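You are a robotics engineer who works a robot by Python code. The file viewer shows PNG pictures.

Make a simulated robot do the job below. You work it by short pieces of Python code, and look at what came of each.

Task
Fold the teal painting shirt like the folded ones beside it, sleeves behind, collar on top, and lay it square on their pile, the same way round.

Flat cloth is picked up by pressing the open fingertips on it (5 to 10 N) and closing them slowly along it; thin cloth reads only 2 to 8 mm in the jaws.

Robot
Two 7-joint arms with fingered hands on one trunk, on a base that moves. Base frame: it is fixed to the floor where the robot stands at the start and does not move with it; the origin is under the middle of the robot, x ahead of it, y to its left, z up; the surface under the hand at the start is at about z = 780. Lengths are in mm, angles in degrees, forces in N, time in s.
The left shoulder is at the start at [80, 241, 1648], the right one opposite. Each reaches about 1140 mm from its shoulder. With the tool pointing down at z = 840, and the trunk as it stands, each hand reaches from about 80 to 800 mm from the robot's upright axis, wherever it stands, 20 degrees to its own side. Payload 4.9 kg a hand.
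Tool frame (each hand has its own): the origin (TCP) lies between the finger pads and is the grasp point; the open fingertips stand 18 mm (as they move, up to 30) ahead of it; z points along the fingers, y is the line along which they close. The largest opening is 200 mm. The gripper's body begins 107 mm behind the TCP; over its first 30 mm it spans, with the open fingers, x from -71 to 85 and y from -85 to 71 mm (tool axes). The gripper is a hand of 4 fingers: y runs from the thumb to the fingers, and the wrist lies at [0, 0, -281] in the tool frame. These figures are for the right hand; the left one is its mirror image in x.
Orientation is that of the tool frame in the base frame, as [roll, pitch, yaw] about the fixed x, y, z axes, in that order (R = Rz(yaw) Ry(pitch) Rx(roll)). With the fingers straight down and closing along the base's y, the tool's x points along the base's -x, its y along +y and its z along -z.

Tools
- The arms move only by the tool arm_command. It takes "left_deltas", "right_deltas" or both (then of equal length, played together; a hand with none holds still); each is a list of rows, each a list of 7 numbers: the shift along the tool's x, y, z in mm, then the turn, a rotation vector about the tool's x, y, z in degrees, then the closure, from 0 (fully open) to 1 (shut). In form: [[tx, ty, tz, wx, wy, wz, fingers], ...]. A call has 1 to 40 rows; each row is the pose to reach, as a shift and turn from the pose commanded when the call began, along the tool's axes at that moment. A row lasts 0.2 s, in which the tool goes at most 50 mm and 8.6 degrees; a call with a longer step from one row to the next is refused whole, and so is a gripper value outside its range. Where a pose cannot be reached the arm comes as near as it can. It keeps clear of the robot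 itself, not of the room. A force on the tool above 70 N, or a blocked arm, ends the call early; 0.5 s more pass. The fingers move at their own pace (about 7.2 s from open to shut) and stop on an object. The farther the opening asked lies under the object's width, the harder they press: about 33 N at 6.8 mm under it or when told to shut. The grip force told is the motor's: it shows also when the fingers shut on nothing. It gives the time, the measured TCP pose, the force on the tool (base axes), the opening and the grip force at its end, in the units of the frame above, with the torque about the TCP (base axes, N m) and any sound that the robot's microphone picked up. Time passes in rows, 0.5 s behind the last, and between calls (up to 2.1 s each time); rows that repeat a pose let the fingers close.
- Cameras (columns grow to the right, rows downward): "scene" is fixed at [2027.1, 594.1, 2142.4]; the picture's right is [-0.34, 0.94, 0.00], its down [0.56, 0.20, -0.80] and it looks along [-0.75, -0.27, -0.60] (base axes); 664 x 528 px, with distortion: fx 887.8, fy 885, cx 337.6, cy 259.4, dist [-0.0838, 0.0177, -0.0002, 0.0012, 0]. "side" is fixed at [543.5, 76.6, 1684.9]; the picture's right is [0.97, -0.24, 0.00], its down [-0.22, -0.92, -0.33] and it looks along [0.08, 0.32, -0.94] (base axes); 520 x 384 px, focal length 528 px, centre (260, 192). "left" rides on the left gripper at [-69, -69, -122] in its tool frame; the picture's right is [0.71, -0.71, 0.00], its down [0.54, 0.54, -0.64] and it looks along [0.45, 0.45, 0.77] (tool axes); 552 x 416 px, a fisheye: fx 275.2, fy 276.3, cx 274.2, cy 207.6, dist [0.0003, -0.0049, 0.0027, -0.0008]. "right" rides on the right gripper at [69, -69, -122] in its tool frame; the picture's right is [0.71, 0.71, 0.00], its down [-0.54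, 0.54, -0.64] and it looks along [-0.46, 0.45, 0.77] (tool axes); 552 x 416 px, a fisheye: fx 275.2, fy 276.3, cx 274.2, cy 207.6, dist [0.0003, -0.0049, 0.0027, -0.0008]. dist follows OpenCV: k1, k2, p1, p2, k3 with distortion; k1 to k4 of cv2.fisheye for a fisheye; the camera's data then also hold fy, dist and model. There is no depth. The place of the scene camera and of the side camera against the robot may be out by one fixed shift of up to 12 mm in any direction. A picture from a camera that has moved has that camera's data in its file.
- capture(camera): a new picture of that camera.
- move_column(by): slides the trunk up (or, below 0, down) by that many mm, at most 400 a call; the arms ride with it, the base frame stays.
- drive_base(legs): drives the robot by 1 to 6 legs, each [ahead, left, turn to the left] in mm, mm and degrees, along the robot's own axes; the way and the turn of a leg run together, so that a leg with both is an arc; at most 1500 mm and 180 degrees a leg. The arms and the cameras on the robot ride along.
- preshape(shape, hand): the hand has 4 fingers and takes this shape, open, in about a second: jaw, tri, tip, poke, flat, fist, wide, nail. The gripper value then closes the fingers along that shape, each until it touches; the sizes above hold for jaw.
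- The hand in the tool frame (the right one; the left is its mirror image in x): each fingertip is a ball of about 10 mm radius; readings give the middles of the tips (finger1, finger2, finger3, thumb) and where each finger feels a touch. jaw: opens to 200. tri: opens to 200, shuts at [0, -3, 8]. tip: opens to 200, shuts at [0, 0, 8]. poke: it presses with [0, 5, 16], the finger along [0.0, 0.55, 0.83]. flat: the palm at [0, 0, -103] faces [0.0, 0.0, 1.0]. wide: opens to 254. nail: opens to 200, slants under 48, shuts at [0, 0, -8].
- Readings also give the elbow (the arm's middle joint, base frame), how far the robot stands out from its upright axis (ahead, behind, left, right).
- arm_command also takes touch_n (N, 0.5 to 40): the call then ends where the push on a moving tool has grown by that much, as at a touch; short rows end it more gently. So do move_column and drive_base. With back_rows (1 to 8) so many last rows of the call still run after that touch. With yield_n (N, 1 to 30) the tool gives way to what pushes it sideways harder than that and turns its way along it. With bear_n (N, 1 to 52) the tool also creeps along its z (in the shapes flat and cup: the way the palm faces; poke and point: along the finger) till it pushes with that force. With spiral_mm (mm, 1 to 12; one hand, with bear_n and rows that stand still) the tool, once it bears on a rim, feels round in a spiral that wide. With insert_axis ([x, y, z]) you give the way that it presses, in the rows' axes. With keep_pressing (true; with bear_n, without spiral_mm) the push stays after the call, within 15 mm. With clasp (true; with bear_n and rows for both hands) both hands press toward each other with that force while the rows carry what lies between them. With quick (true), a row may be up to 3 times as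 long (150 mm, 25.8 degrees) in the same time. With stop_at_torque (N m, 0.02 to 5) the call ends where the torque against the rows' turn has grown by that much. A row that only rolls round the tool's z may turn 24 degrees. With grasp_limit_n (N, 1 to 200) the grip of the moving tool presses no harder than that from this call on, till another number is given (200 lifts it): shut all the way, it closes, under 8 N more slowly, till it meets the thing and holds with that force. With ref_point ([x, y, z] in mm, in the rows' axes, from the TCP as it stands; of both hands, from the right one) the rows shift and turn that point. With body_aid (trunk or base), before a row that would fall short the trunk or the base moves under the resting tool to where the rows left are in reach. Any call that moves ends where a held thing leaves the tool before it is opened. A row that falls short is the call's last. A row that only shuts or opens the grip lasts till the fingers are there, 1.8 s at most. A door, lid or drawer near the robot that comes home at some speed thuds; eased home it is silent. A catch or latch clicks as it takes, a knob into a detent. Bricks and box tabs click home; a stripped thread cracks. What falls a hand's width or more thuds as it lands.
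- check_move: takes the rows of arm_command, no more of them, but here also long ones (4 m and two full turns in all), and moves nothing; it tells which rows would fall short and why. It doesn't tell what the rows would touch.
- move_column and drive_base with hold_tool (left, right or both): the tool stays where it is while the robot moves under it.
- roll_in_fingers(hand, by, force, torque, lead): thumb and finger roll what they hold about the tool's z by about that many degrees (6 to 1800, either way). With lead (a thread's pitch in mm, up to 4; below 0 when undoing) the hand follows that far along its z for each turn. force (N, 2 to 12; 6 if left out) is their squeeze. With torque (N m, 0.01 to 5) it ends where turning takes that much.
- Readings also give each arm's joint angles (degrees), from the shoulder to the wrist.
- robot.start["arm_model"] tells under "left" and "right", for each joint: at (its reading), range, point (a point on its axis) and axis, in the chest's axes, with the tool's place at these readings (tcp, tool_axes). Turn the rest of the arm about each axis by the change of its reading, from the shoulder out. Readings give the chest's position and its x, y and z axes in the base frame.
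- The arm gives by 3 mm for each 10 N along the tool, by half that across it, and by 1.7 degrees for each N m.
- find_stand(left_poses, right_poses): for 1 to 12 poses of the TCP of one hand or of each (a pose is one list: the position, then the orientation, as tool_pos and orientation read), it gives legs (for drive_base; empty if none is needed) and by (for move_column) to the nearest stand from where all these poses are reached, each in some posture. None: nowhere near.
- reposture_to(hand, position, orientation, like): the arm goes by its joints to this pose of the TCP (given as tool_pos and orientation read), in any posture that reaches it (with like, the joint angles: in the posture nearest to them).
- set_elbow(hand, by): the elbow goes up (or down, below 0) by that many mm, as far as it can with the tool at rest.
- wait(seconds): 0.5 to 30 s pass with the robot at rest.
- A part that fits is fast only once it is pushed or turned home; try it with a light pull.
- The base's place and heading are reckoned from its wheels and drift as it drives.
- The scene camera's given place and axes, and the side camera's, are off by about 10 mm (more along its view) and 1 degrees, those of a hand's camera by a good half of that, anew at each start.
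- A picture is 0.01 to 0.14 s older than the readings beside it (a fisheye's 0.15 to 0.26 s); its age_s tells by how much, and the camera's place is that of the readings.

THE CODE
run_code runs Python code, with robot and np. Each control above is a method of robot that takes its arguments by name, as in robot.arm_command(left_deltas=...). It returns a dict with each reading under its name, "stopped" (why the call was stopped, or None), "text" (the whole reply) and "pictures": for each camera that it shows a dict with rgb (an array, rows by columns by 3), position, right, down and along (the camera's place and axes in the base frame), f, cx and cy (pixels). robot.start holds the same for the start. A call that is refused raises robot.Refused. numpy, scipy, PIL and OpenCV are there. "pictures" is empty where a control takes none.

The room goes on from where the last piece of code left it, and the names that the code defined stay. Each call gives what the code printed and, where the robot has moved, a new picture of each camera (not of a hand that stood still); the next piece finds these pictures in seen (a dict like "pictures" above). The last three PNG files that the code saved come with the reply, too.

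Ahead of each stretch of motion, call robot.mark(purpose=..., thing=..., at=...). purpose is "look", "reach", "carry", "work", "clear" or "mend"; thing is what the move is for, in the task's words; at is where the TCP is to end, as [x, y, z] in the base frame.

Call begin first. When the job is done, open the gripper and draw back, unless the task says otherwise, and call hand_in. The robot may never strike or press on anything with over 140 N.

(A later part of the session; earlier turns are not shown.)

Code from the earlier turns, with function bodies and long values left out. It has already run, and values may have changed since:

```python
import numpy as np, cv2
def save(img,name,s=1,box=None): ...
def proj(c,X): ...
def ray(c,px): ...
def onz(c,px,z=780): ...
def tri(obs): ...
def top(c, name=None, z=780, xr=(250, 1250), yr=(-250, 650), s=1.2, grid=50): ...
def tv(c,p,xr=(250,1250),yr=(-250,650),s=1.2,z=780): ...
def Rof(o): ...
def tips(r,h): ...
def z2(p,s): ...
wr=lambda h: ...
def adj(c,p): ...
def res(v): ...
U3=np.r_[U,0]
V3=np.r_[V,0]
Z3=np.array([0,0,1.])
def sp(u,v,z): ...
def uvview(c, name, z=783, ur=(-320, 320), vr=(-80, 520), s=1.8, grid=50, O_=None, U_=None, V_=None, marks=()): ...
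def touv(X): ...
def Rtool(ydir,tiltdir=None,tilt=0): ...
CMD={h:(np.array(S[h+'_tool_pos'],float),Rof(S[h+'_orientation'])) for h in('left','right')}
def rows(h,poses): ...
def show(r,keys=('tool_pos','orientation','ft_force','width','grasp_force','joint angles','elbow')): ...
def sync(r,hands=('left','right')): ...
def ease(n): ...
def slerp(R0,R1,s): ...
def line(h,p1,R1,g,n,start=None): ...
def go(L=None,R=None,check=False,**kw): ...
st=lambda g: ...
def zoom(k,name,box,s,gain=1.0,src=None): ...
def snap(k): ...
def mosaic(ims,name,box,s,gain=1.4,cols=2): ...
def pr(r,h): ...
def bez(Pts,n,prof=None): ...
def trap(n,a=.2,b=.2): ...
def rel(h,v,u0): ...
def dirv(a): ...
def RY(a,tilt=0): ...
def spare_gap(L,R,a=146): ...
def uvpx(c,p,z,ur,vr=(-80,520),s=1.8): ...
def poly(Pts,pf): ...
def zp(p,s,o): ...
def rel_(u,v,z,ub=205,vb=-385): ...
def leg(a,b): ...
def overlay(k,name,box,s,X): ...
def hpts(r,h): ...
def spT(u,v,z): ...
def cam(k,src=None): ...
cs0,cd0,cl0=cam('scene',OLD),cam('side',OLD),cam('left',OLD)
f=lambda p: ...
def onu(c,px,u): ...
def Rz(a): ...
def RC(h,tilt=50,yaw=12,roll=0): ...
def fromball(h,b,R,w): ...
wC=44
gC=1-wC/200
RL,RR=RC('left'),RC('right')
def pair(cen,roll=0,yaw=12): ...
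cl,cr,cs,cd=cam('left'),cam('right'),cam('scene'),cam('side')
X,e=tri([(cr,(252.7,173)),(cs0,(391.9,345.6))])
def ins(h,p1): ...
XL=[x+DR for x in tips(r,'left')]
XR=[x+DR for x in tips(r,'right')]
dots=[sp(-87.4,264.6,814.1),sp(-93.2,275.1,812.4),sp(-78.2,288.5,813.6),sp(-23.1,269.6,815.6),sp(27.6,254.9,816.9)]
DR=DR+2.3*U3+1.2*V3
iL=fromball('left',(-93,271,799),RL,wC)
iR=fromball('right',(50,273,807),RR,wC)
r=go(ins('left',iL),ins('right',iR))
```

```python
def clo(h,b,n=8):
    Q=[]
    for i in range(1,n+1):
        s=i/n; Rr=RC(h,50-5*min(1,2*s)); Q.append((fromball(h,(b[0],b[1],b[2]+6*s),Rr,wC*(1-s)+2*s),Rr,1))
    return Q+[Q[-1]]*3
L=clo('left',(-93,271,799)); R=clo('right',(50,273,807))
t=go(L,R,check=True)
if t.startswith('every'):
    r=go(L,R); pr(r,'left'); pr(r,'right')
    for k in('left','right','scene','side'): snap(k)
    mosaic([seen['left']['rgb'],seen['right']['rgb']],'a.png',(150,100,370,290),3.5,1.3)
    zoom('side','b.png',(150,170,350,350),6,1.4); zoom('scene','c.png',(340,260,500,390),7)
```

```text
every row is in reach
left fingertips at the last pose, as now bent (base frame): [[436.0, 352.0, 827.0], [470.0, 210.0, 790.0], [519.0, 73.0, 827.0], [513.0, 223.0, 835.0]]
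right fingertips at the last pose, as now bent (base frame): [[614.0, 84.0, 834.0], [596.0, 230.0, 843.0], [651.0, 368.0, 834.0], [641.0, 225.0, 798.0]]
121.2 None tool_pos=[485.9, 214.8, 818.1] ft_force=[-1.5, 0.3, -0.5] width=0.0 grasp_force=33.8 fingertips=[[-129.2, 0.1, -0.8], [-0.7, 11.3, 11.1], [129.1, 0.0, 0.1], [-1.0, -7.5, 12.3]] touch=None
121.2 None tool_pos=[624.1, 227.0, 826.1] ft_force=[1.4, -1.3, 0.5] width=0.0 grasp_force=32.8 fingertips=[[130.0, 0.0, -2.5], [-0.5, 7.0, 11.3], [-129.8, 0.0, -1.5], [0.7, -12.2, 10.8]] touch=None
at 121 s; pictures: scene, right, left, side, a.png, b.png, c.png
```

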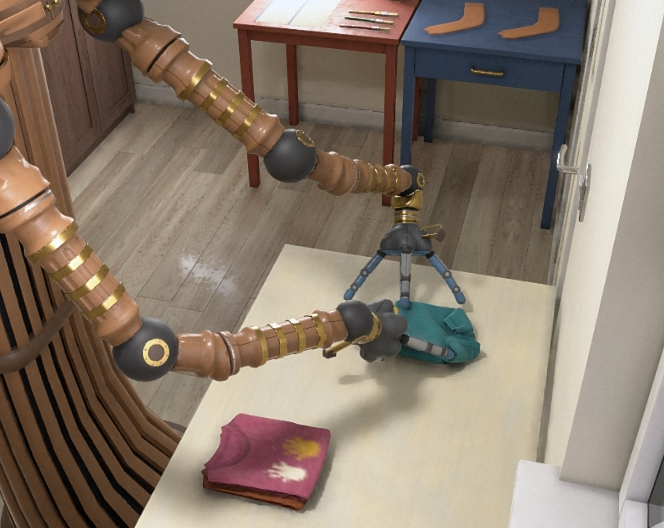

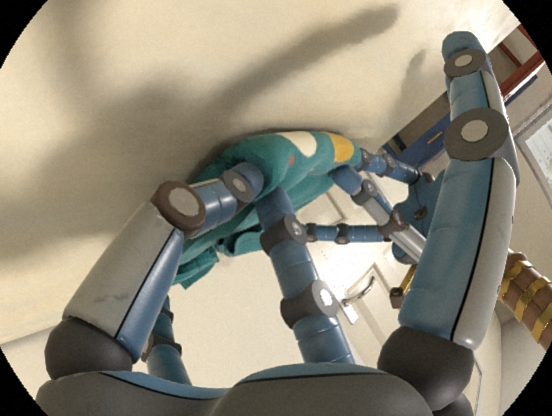

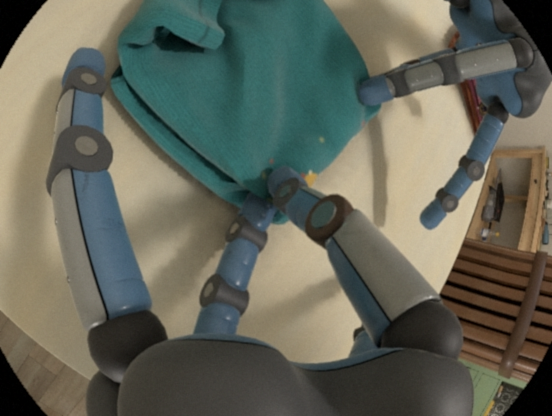

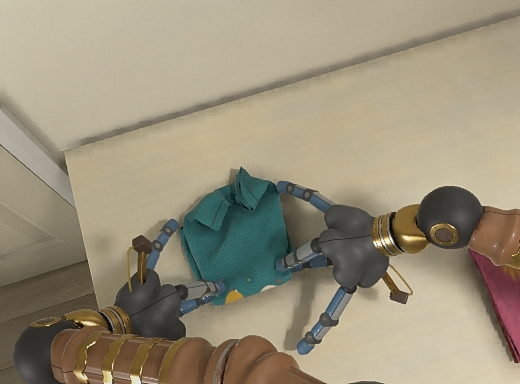

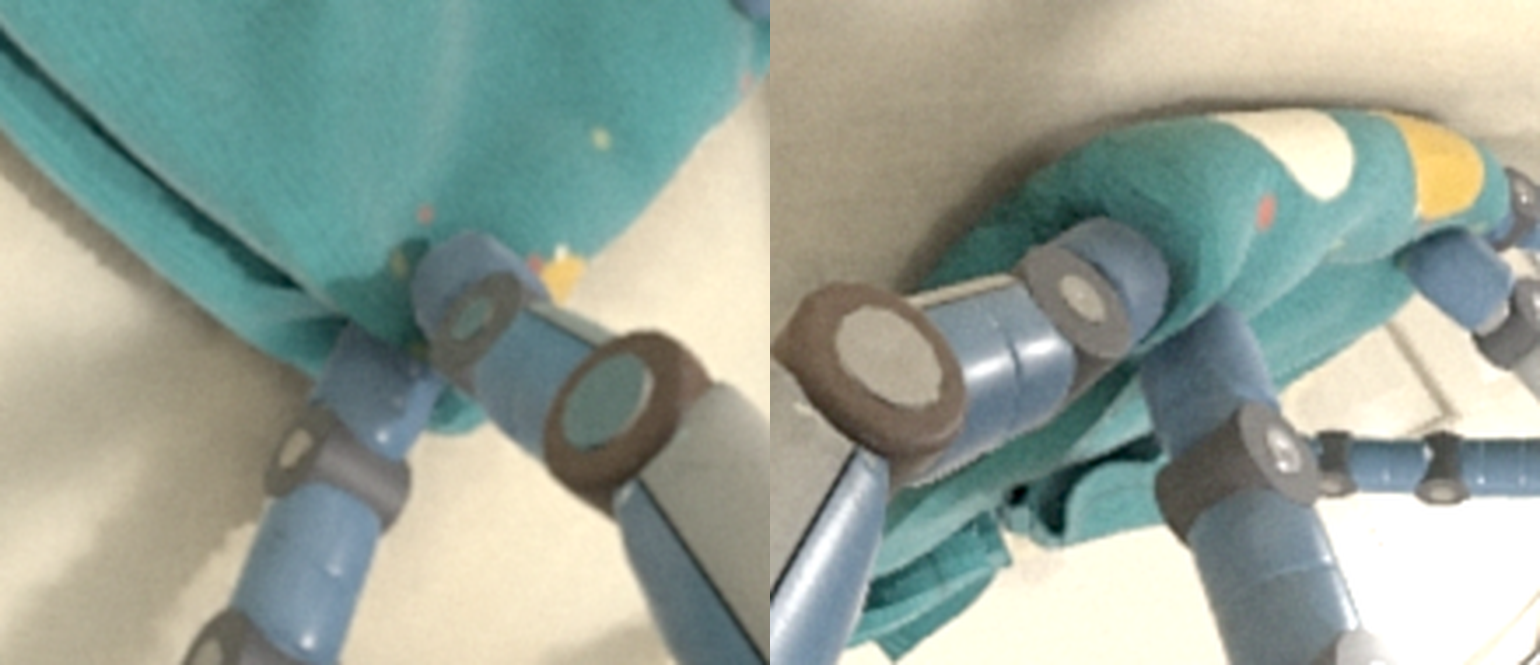

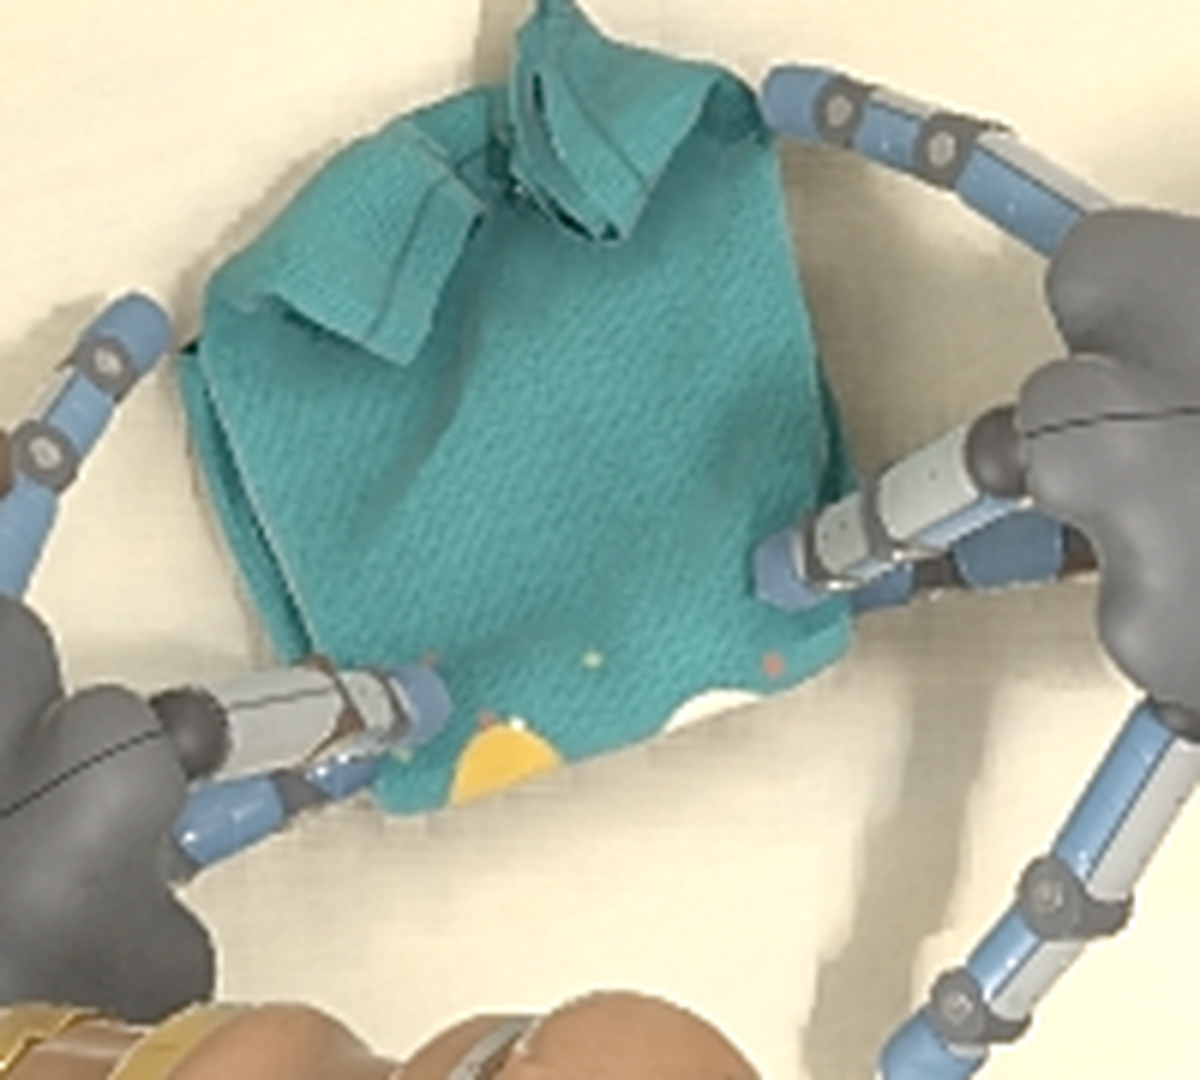

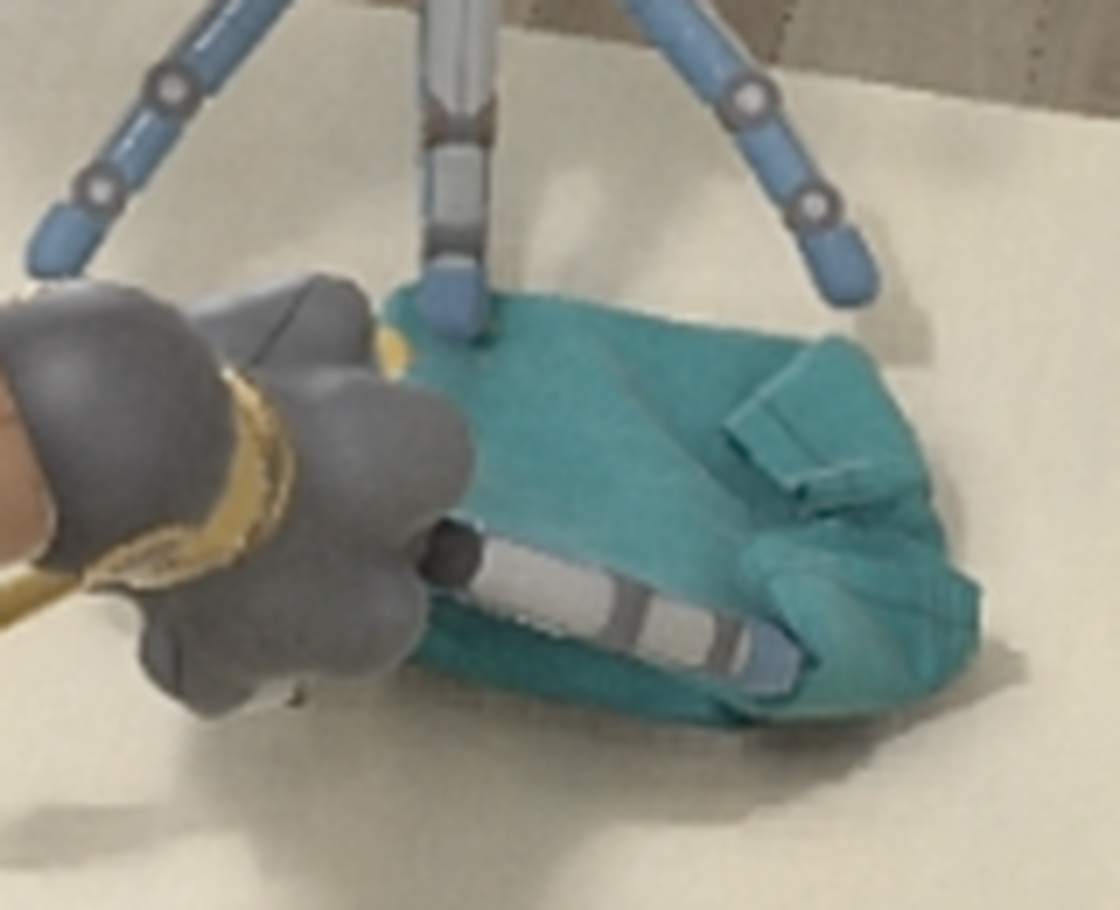

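```python
sync(r)
def RD(h,yaw=12,roll=0,tilt=45): return RC(h,tilt,yaw,roll)
def pairpath(C,half,rot=None):
    L=[];R=[]
    for i,c in enumerate(C):
        a=rot[i] if rot else {}
        L.append((c-half[i],RD('left',**a),1)); R.append((c+half[i],RD('right',**a),1))
    return L,R
c0=(CMD['left'][0]+CMD['right'][0])/2; h0=(CMD['right'][0]-CMD['left'][0])/2; print(touv(c0+DR),h0@U3,h0@V3,h0[2])
h1=U3*np.linalg.norm(h0)
robot.mark(purpose='carry',thing='teal painting shirt',at=list(map(float,spT(357,205,850))))
n=9;pf=trap(n,.35,.3)
L,R=pairpath(bez([c0,c0+Z3*50,c0+Z3*92+V3*10],n,pf),[h0+(h1-h0)*s for s in pf])
r=go(L,R); pr(r,'left'); pr(r,'right')
for k in('left','right','scene','side'): snap(k)
mosaic([seen['left']['rgb'],seen['right']['rgb']],'a.png',(120,60,400,300),2.7,1.3)
zoom('side','b.png',(130,150,360,350),5.3,1.4); zoom('scene','c.png',(330,230,500,390),6.5)
```

```text
[-21.7 272.9 822.1] 69.36406253415221 0.8042566494753633 4.0
123.6 None tool_pos=[485.7, 225.1, 914.7] ft_force=[0.0, -0.7, -2.7] width=0.0 grasp_force=33.5 fingertips=[[-114.3, 0.0, 5.8], [-0.7, 11.3, 11.1], [116.1, 0.2, 5.8], [-1.0, -7.5, 12.3]] touch=None
123.6 None tool_pos=[623.7, 236.3, 914.2] ft_force=[0.7, -1.0, -0.2] width=0.0 grasp_force=33.2 fingertips=[[115.3, 0.1, 5.8], [-0.5, 7.0, 11.3], [-115.1, -0.4, 6.2], [0.7, -12.2, 10.8]] touch=None
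at 124 s; pictures: scene, right, left, side, a.png, b.png, c.png
```

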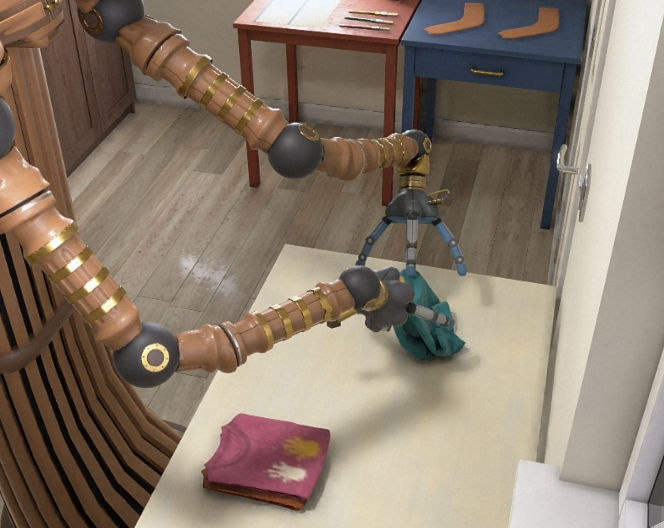

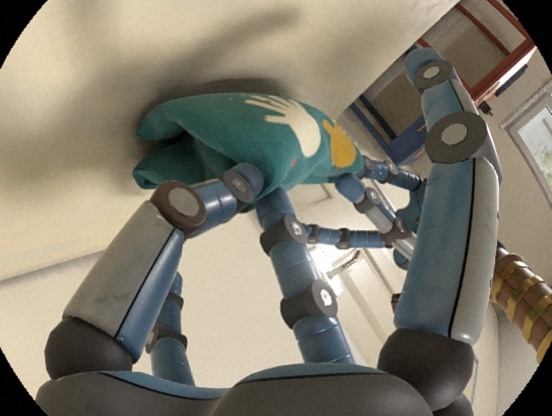

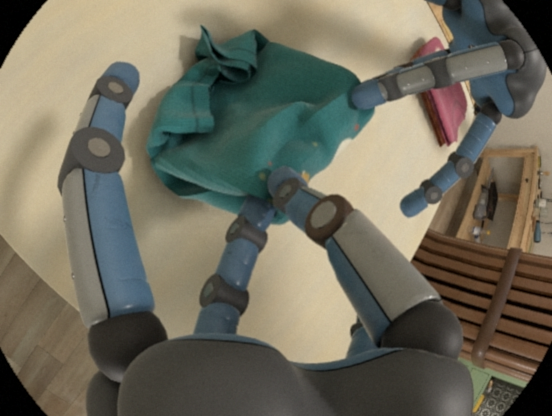

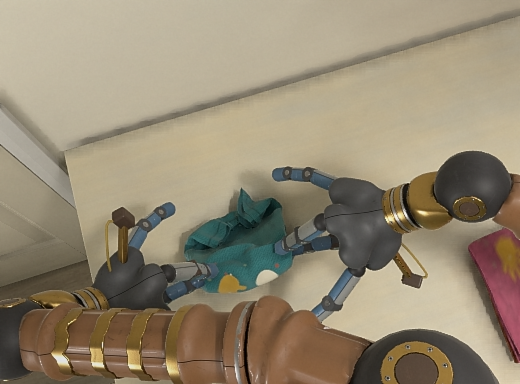

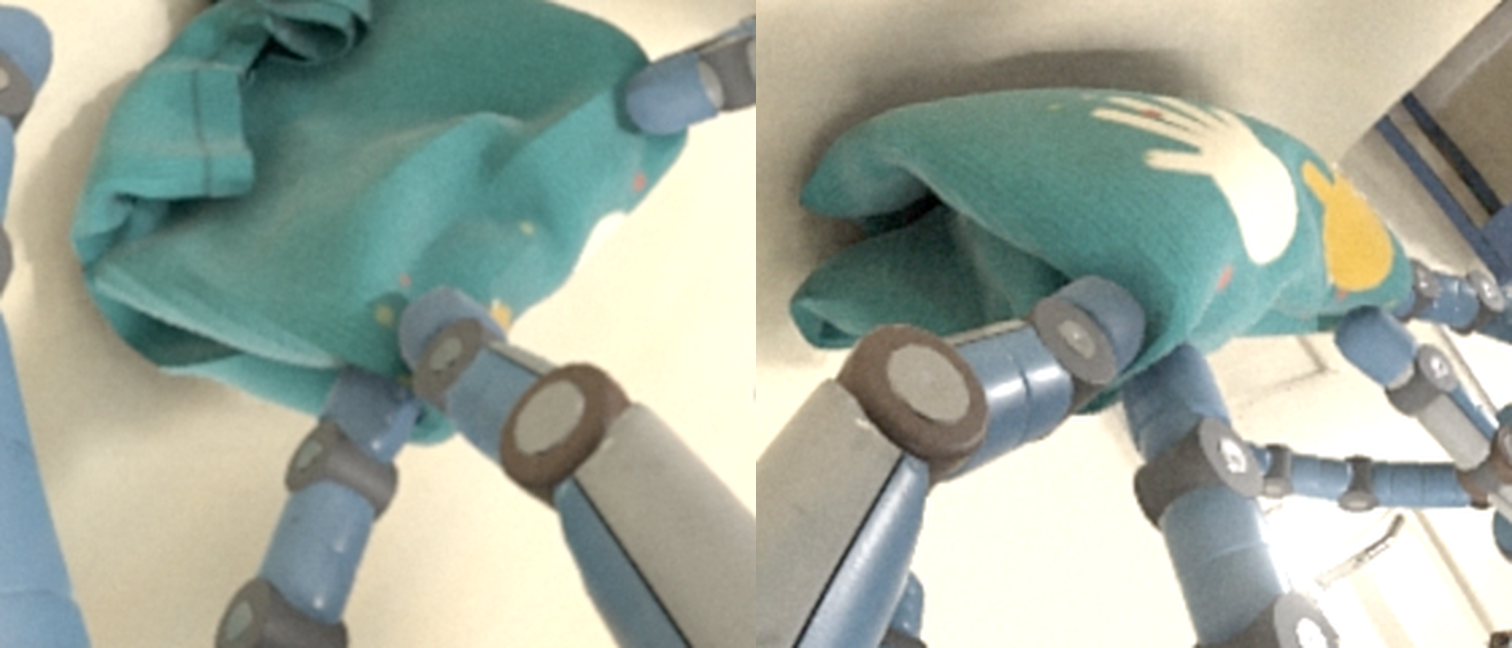

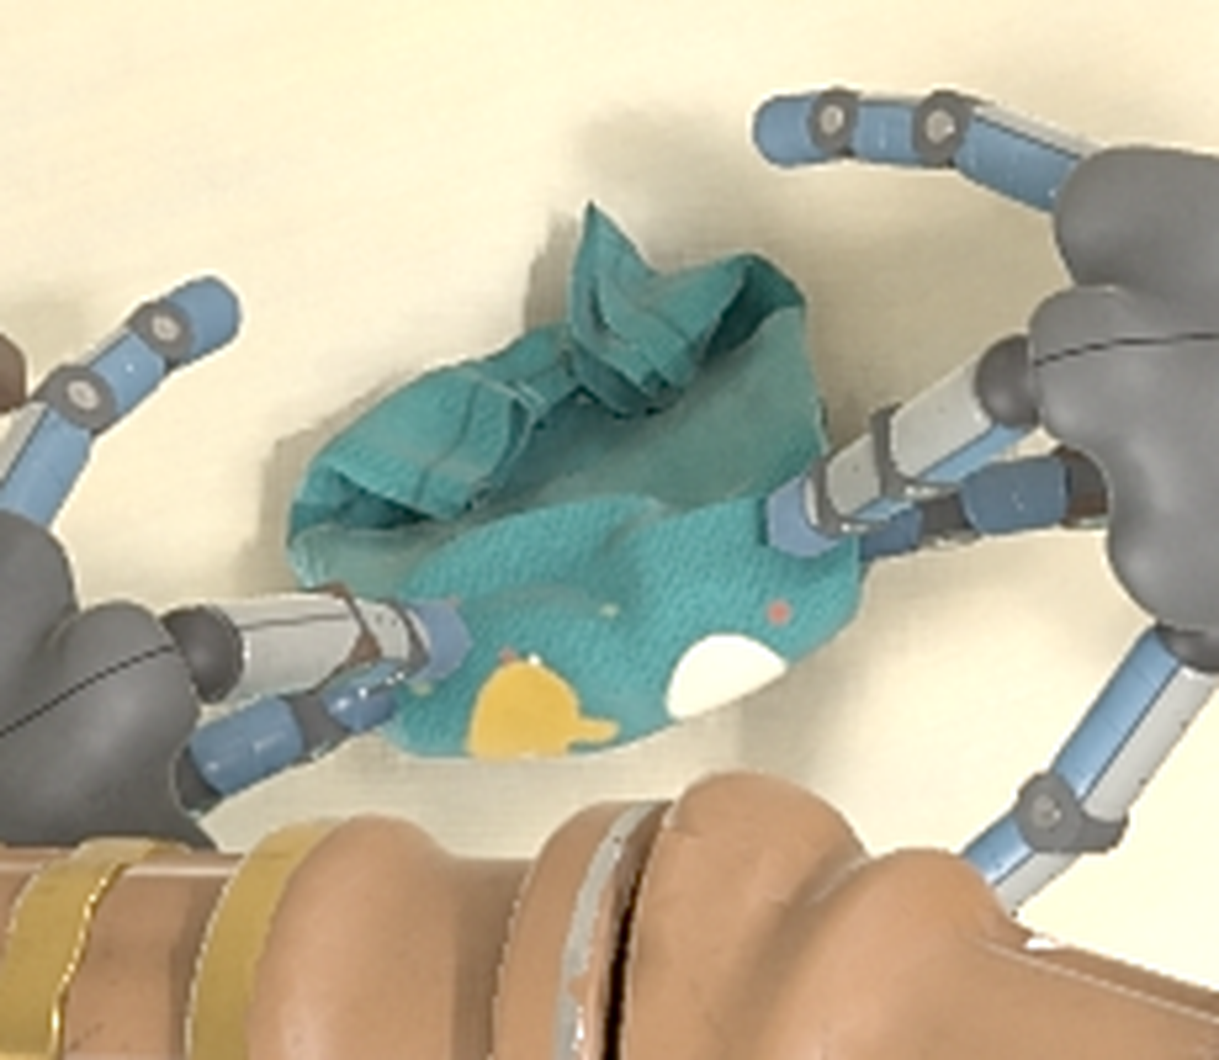

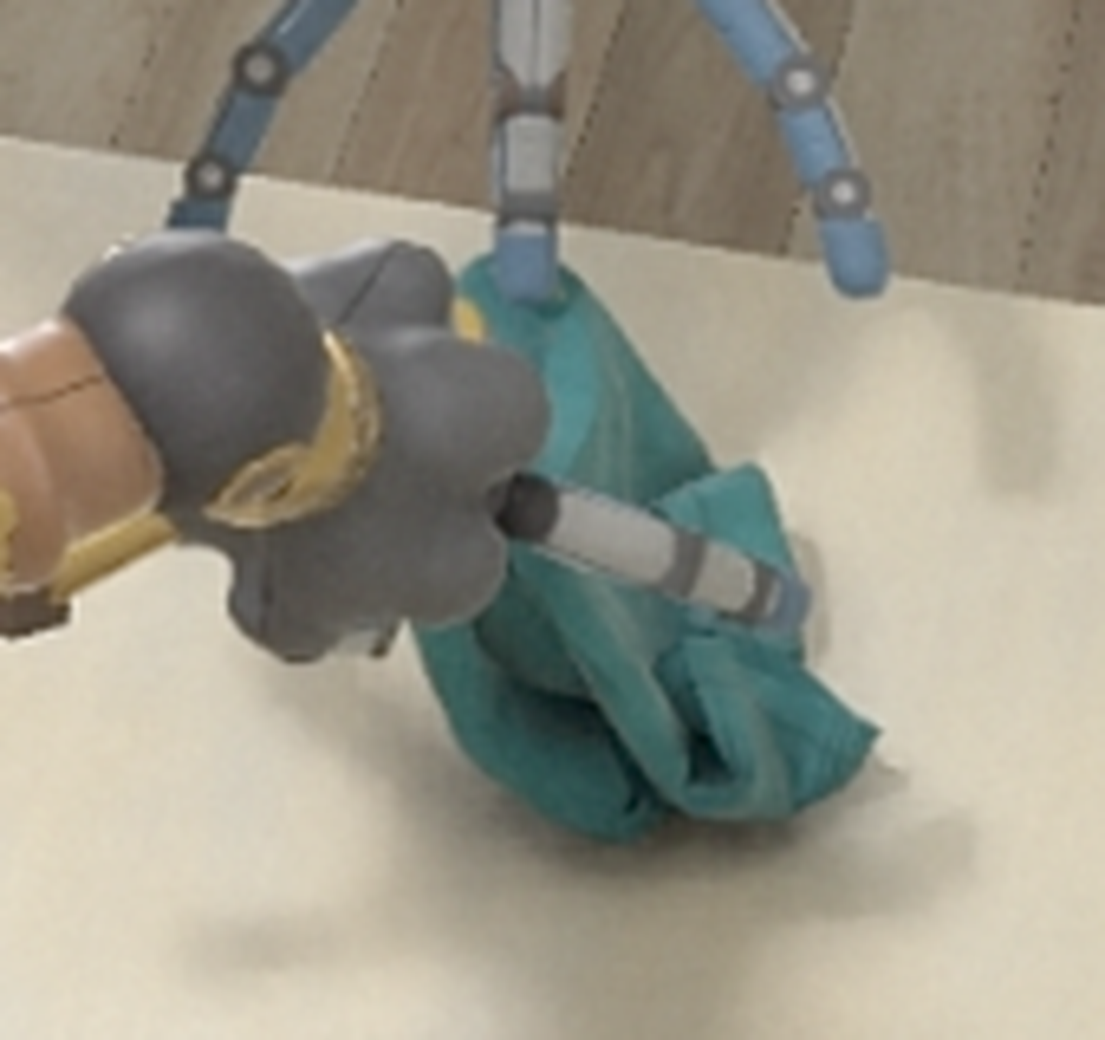

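```python
c0=(CMD['left'][0]+CMD['right'][0])/2
n=32;pf=trap(n,.15,.25)
C=bez([c0,c0+Z3*150+V3*10,spT(-10,290,1115),spT(120,230,1100),spT(350,60,1092),spT(430,15,1092)],n,pf)
print(np.array([touv(c+DR) for c in C]).T.round())
L,R=pairpath(C,[h1]*n)
t=go(L,R,check=True)
if t.startswith('every'):
    r=go(L,R); show(r)
    for k in('left','right','scene','side'): snap(k)
    mosaic([seen['left']['rgb'],seen['right']['rgb']],'a.png',(80,0,400,300),2.4,1.3)
    zoom('scene','c.png',(130,260,400,528),4.5)
```

```text
[[ -22.  -22.  -22.  -21.  -19.  -16.   -8.    4.   22.   42.   64.   86.  107.  129.  151.  173.  194.  216.  237.  258.  280.  301.  322.  344.  364.  381.
   396.  408.  418.  424.  429.  430.]
 [ 283.  284.  284.  285.  286.  286.  284.  279.  270.  259.  247.  235.  222.  208.  195.  181.  168.  154.  140.  126.  112.   98.   84.   70.   57.   45.
    36.   28.   22.   18.   16.   15.]
 [ 917.  925.  938.  957.  980. 1006. 1030. 1052. 1068. 1078. 1085. 1090. 1093. 1095. 1096. 1096. 1097. 1096. 1096. 1096. 1095. 1095. 1094. 1094. 1093. 1093.
  1092. 1092. 1092. 1092. 1092. 1092.]]
every row is in reach
left fingertips at the last pose, as now bent (base frame): [[928.0, 103.0, 1087.0], [957.0, -8.0, 1074.0], [993.0, -119.0, 1086.0], [970.0, -4.0, 1088.0]]
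right fingertips at the last pose, as now bent (base frame): [[1076.0, -109.0, 1088.0], [1082.0, 7.0, 1089.0], [1106.0, 120.0, 1088.0], [1097.0, 5.0, 1075.0]]
t 131.2 stopped None
left tool_pos: [956.1, -8.5, 1090.8] | orientation: [-135.1, 0.0, -73.7] | ft_force: [0.9, -0.7, -1.3] | width: 0.0 | grasp_force: 33.0 | joint angles: [-72.8, 104.1, 140.0, 137.3, -37.5, -88.0, 21.6] | elbow: [1032.0, -172.0, 1588.0]
right tool_pos: [1095.5, 6.1, 1092.4] | orientation: [134.8, -0.2, -97.3] | ft_force: [1.4, -1.3, -0.2] | width: 0.0 | grasp_force: 33.0 | joint angles: [105.8, 69.7, -116.5, 134.6, 92.5, -56.2, -54.6] | elbow: [1527.0, -359.1, 1337.0]
at 131 s; pictures: scene, right, left, side, a.png, c.png
```

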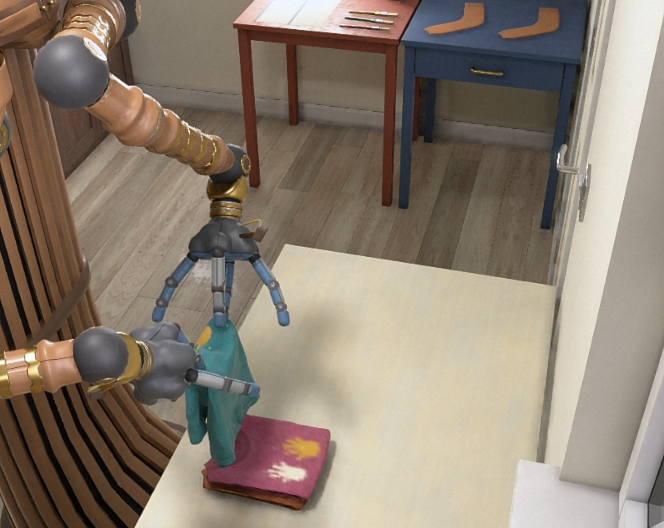

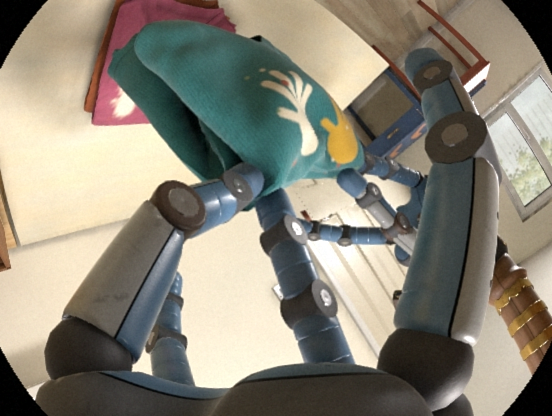

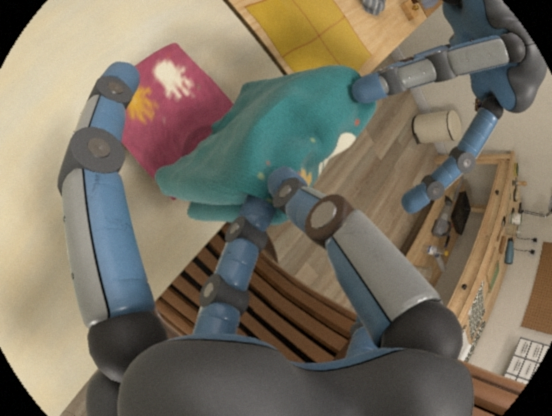

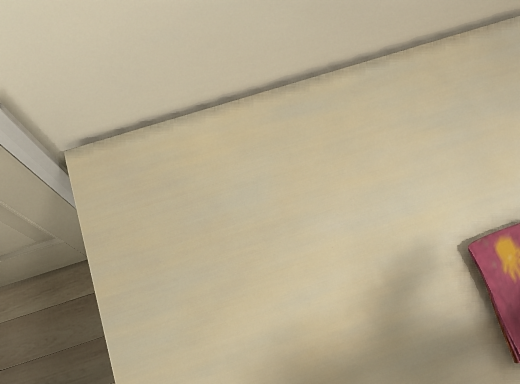

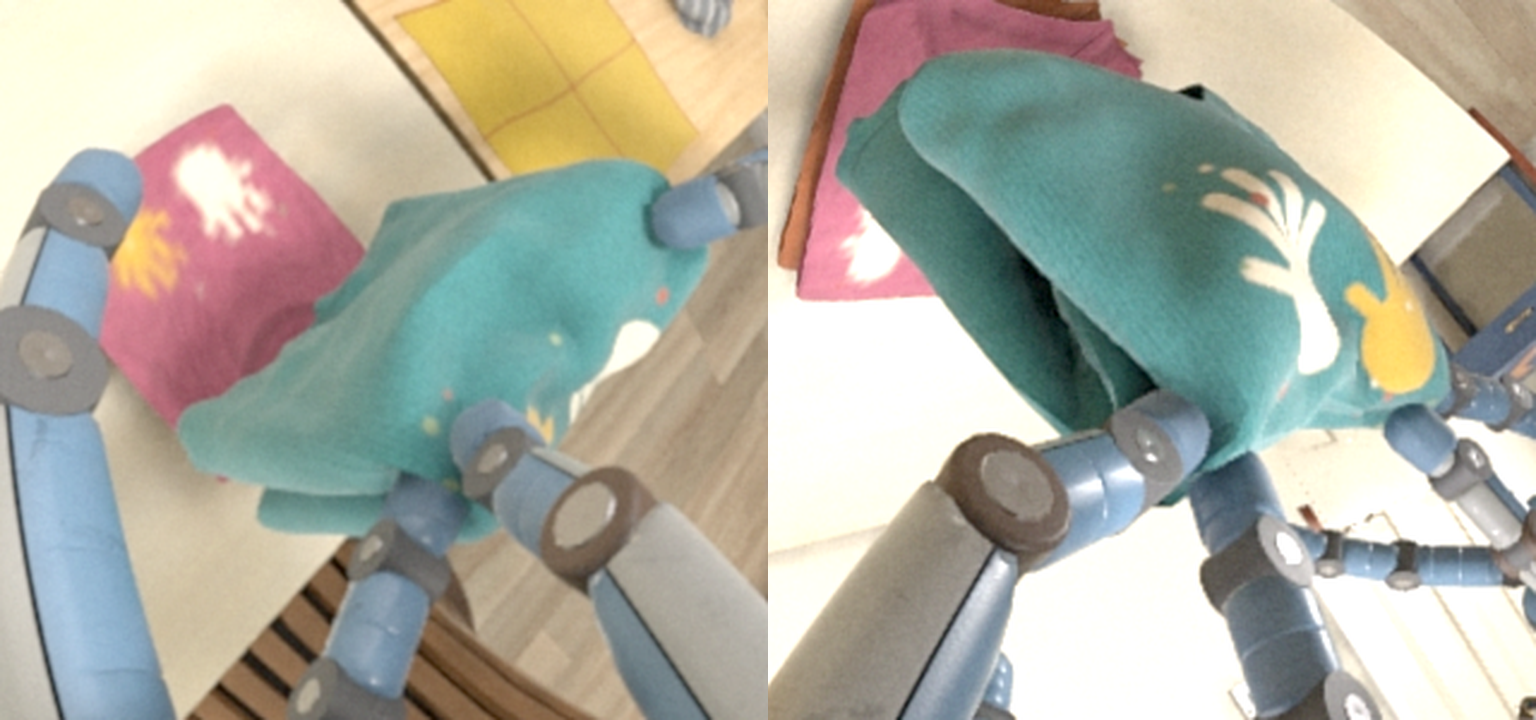

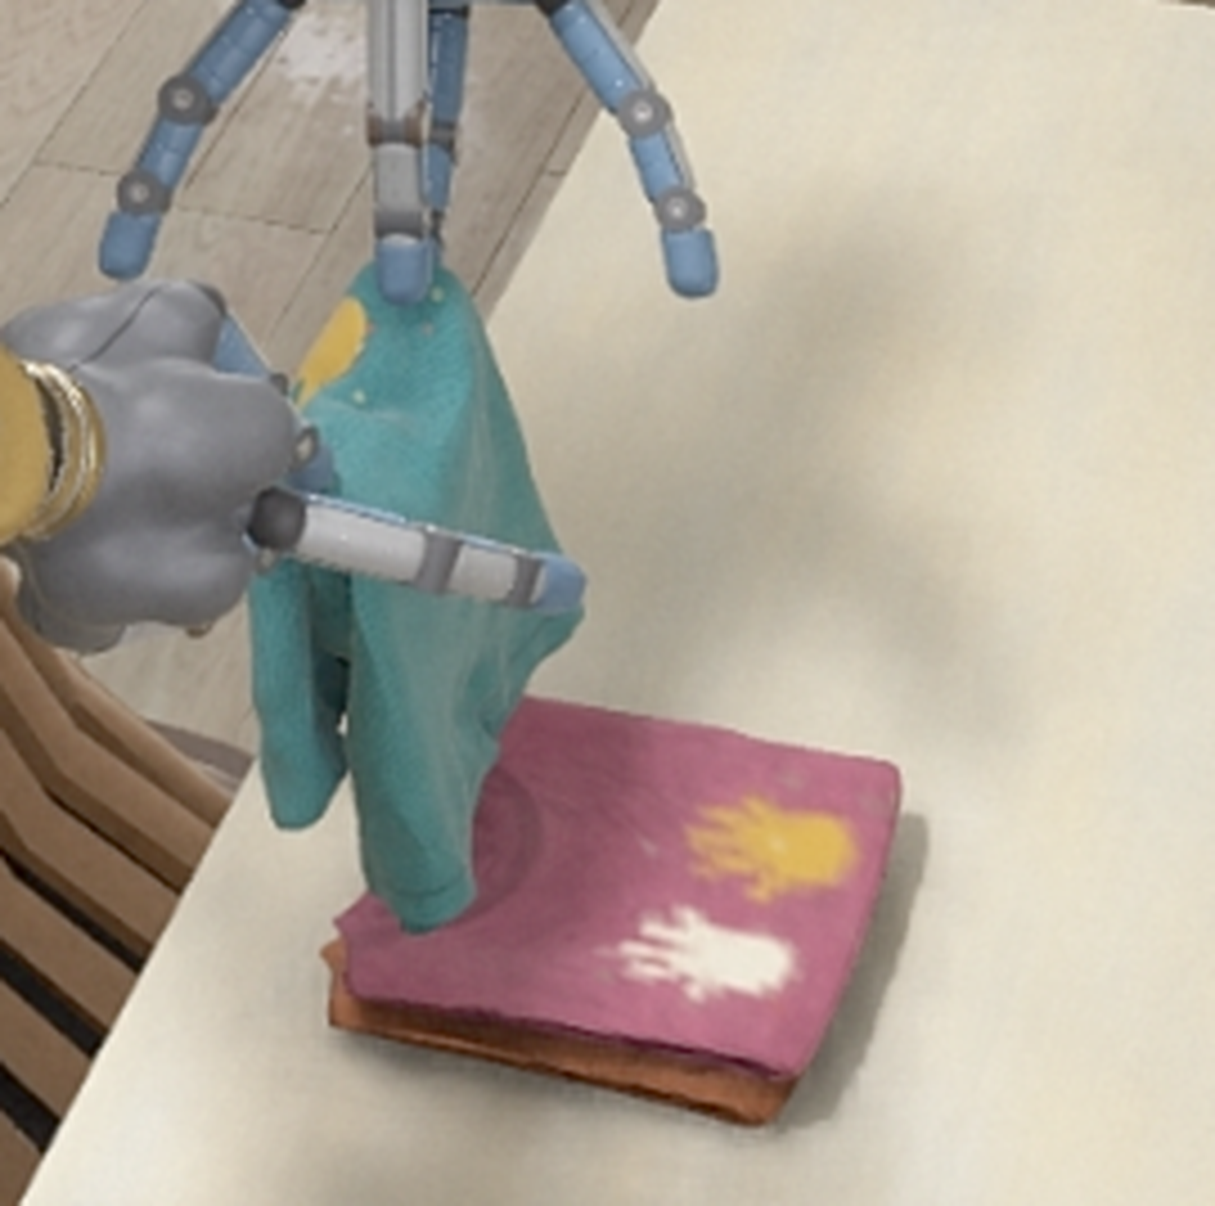

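```python
cl,cr,cs,cd=cam('left'),cam('right'),cam('scene'),cam('side')
S_=lambda p:zp(p,4.5,(130,260)); L_=lambda p:zp(p,2.4,(80,0)); R_=lambda p:zp((p[0]-768,p[1]),2.4,(80,0))
for n_,o in [('hem -u',[(cs,S_((583,618))),(cl,L_((180,430)))]),('hem +u front',[(cs,S_((472,900))),(cl,L_((392,203)))]),('hem +u front b',[(cs,S_((472,900))),(cr,R_((838,172)))]),('hem +u rear',[(cs,S_((415,932))),(cr,R_((850,122)))]),('shoulder +u',[(cs,S_((295,828))),(cr,R_((915,75)))])]:
    X,e=tri(o); print(n_,touv(X),e)
print('shoulder -u',[touv(onz(cl,L_((260,515)),z)) for z in(880,895)])
print('collar',[touv(onz(cr,R_((1203,87)),z)) for z in(865,880)])
zoom('right','a.png',(80,0,330,220),5,1.5); zoom('left','b.png',(120,40,380,250),5,1.4); zoom('scene','c.png',(165,310,290,490),7,1.2)
for n_,p in [('box',(4,268)),('box2',(10,247))]: print(n_,onz(cr,p,780),onz(cr,p,950))
```

```text
hem -u [336.8  63.5 868.4] [array([-0.7,  0. ]), array([-0.9, -0.5])]
hem +u front [513.1  80.4 887.5] [array([0.5, 0.1]), array([0.6, 0.4])]
hem +u front b [523.6  79.9 891.3] [array([-1.9,  3.1]), array([4.5, 3.5])]
hem +u rear [526.9  59.1 877.1] [array([0. , 0.1]), array([0., 0.])]
shoulder +u [526.3  12.2 925.1] [array([-0.1,  0.3]), array([0.4, 0.3])]
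shoulder -u [array([336.4,  -0.4, 880. ]), array([335.1,   2.9, 895. ])]
collar [array([341.7,   4.3, 865. ]), array([357. ,  -0.4, 880. ])]
box [1286.5  750.6  780. ] [1254.4  352.6  950. ]
box2 [1248.2  632.4  780. ] [1234.5  291.2  950. ]
at 131 s; pictures: a.png, b.png, c.png
```

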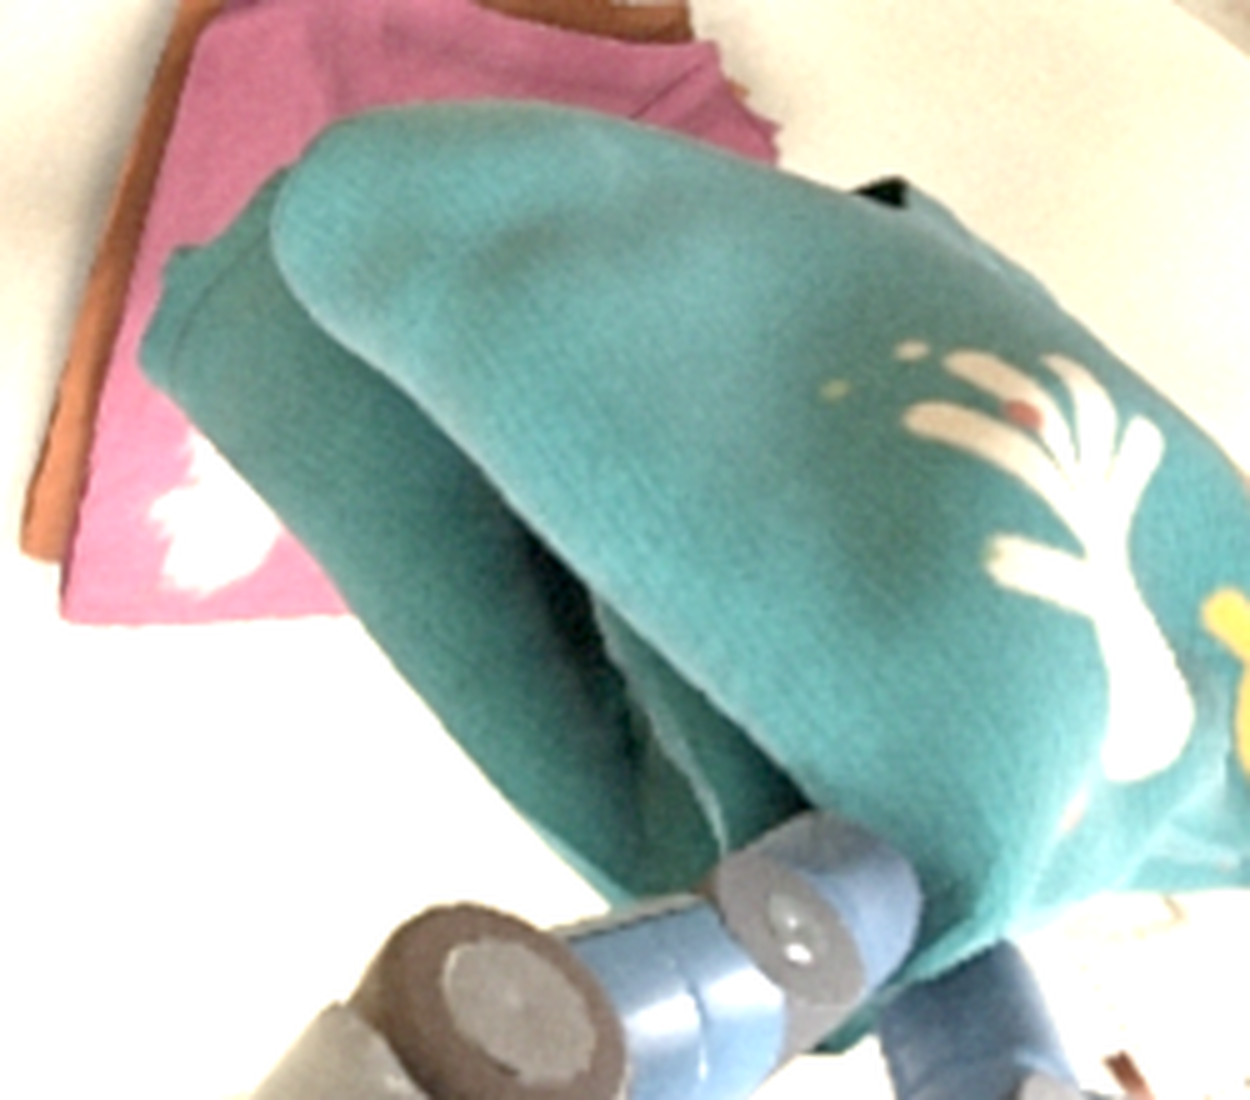

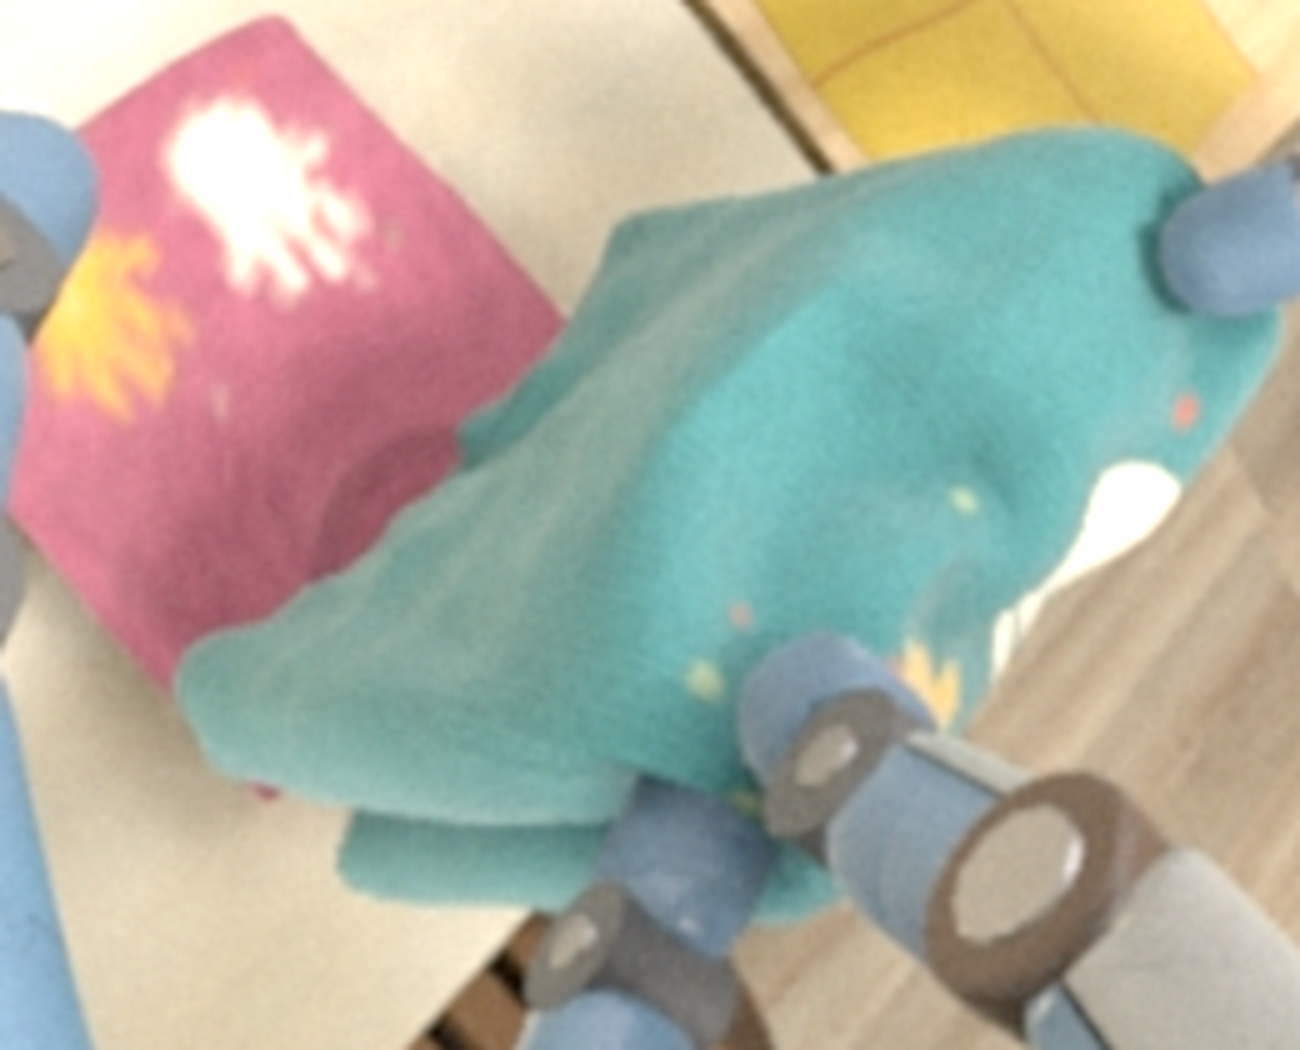

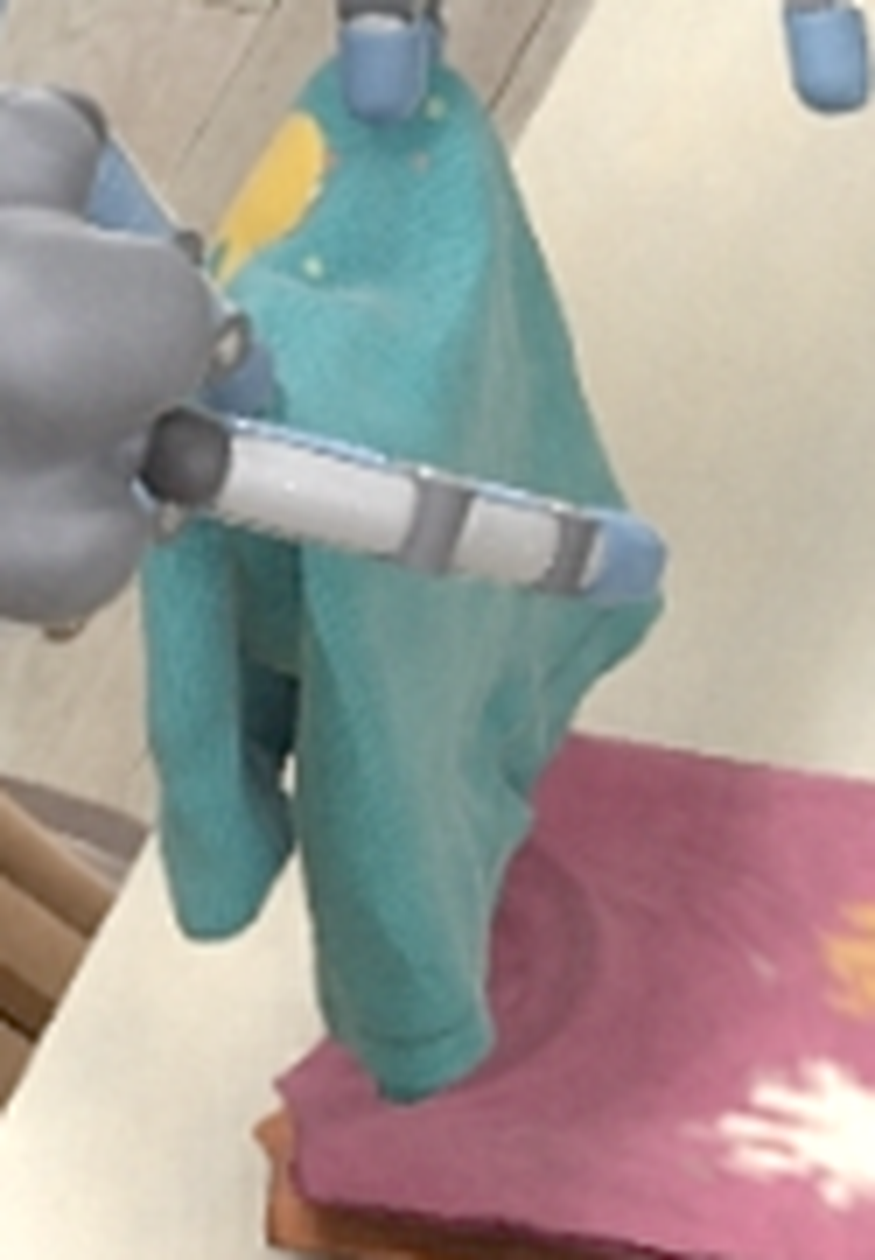

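```python
c0=(CMD['left'][0]+CMD['right'][0])/2
n=10;pf=trap(n,.35,.4)
C=[c0+(spT(431,-52,1036)-c0)*s for s in pf]
L,R=pairpath(C,[h1]*n,[dict(roll=20*s) for s in pf])
C2=[spT(430,10,1018),spT(428,50,985),spT(426,105,928),spT(424,160,880),spT(423,202,860)]
L2,R2=pairpath(C2,[h1]*5,[dict(roll=20)]*5)
t=go(L+L2,R+R2,check=True)
if t.startswith('every'):
    r=go(L,R); show(r)
    for k in('left','right','scene'): snap(k)
    mosaic([seen['left']['rgb'],seen['right']['rgb']],'a.png',(60,0,400,300),2.3,1.3)
    zoom('scene','c.png',(110,290,370,528),4.8)
```

```text
every row is in reach
left fingertips at the last pose, as now bent (base frame): [[907.0, 281.0, 816.0], [936.0, 173.0, 844.0], [971.0, 73.0, 893.0], [949.0, 181.0, 855.0]]
right fingertips at the last pose, as now bent (base frame): [[1054.0, 82.0, 894.0], [1060.0, 191.0, 855.0], [1085.0, 297.0, 817.0], [1075.0, 185.0, 844.0]]
t 134.5 stopped None
left tool_pos: [961.9, -75.2, 1034.3] | orientation: [-139.3, -19.4, -72.8] | ft_force: [-1.0, 0.6, -1.4] | width: 0.0 | grasp_force: 32.5 | joint angles: [-73.8, 96.0, 141.6, 132.2, -45.9, -93.5, 37.2] | elbow: [1042.0, -177.0, 1521.0]
right tool_pos: [1101.4, -61.2, 1036.7] | orientation: [139.4, -19.4, -98.1] | ft_force: [-0.2, -2.7, 0.7] | width: 0.0 | grasp_force: 32.7 | joint angles: [96.5, 79.9, -127.5, 130.2, 102.9, -51.0, -50.3] | elbow: [1551.0, -297.0, 1404.0]
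at 135 s; pictures: scene, right, left, side, a.png, c.png
```

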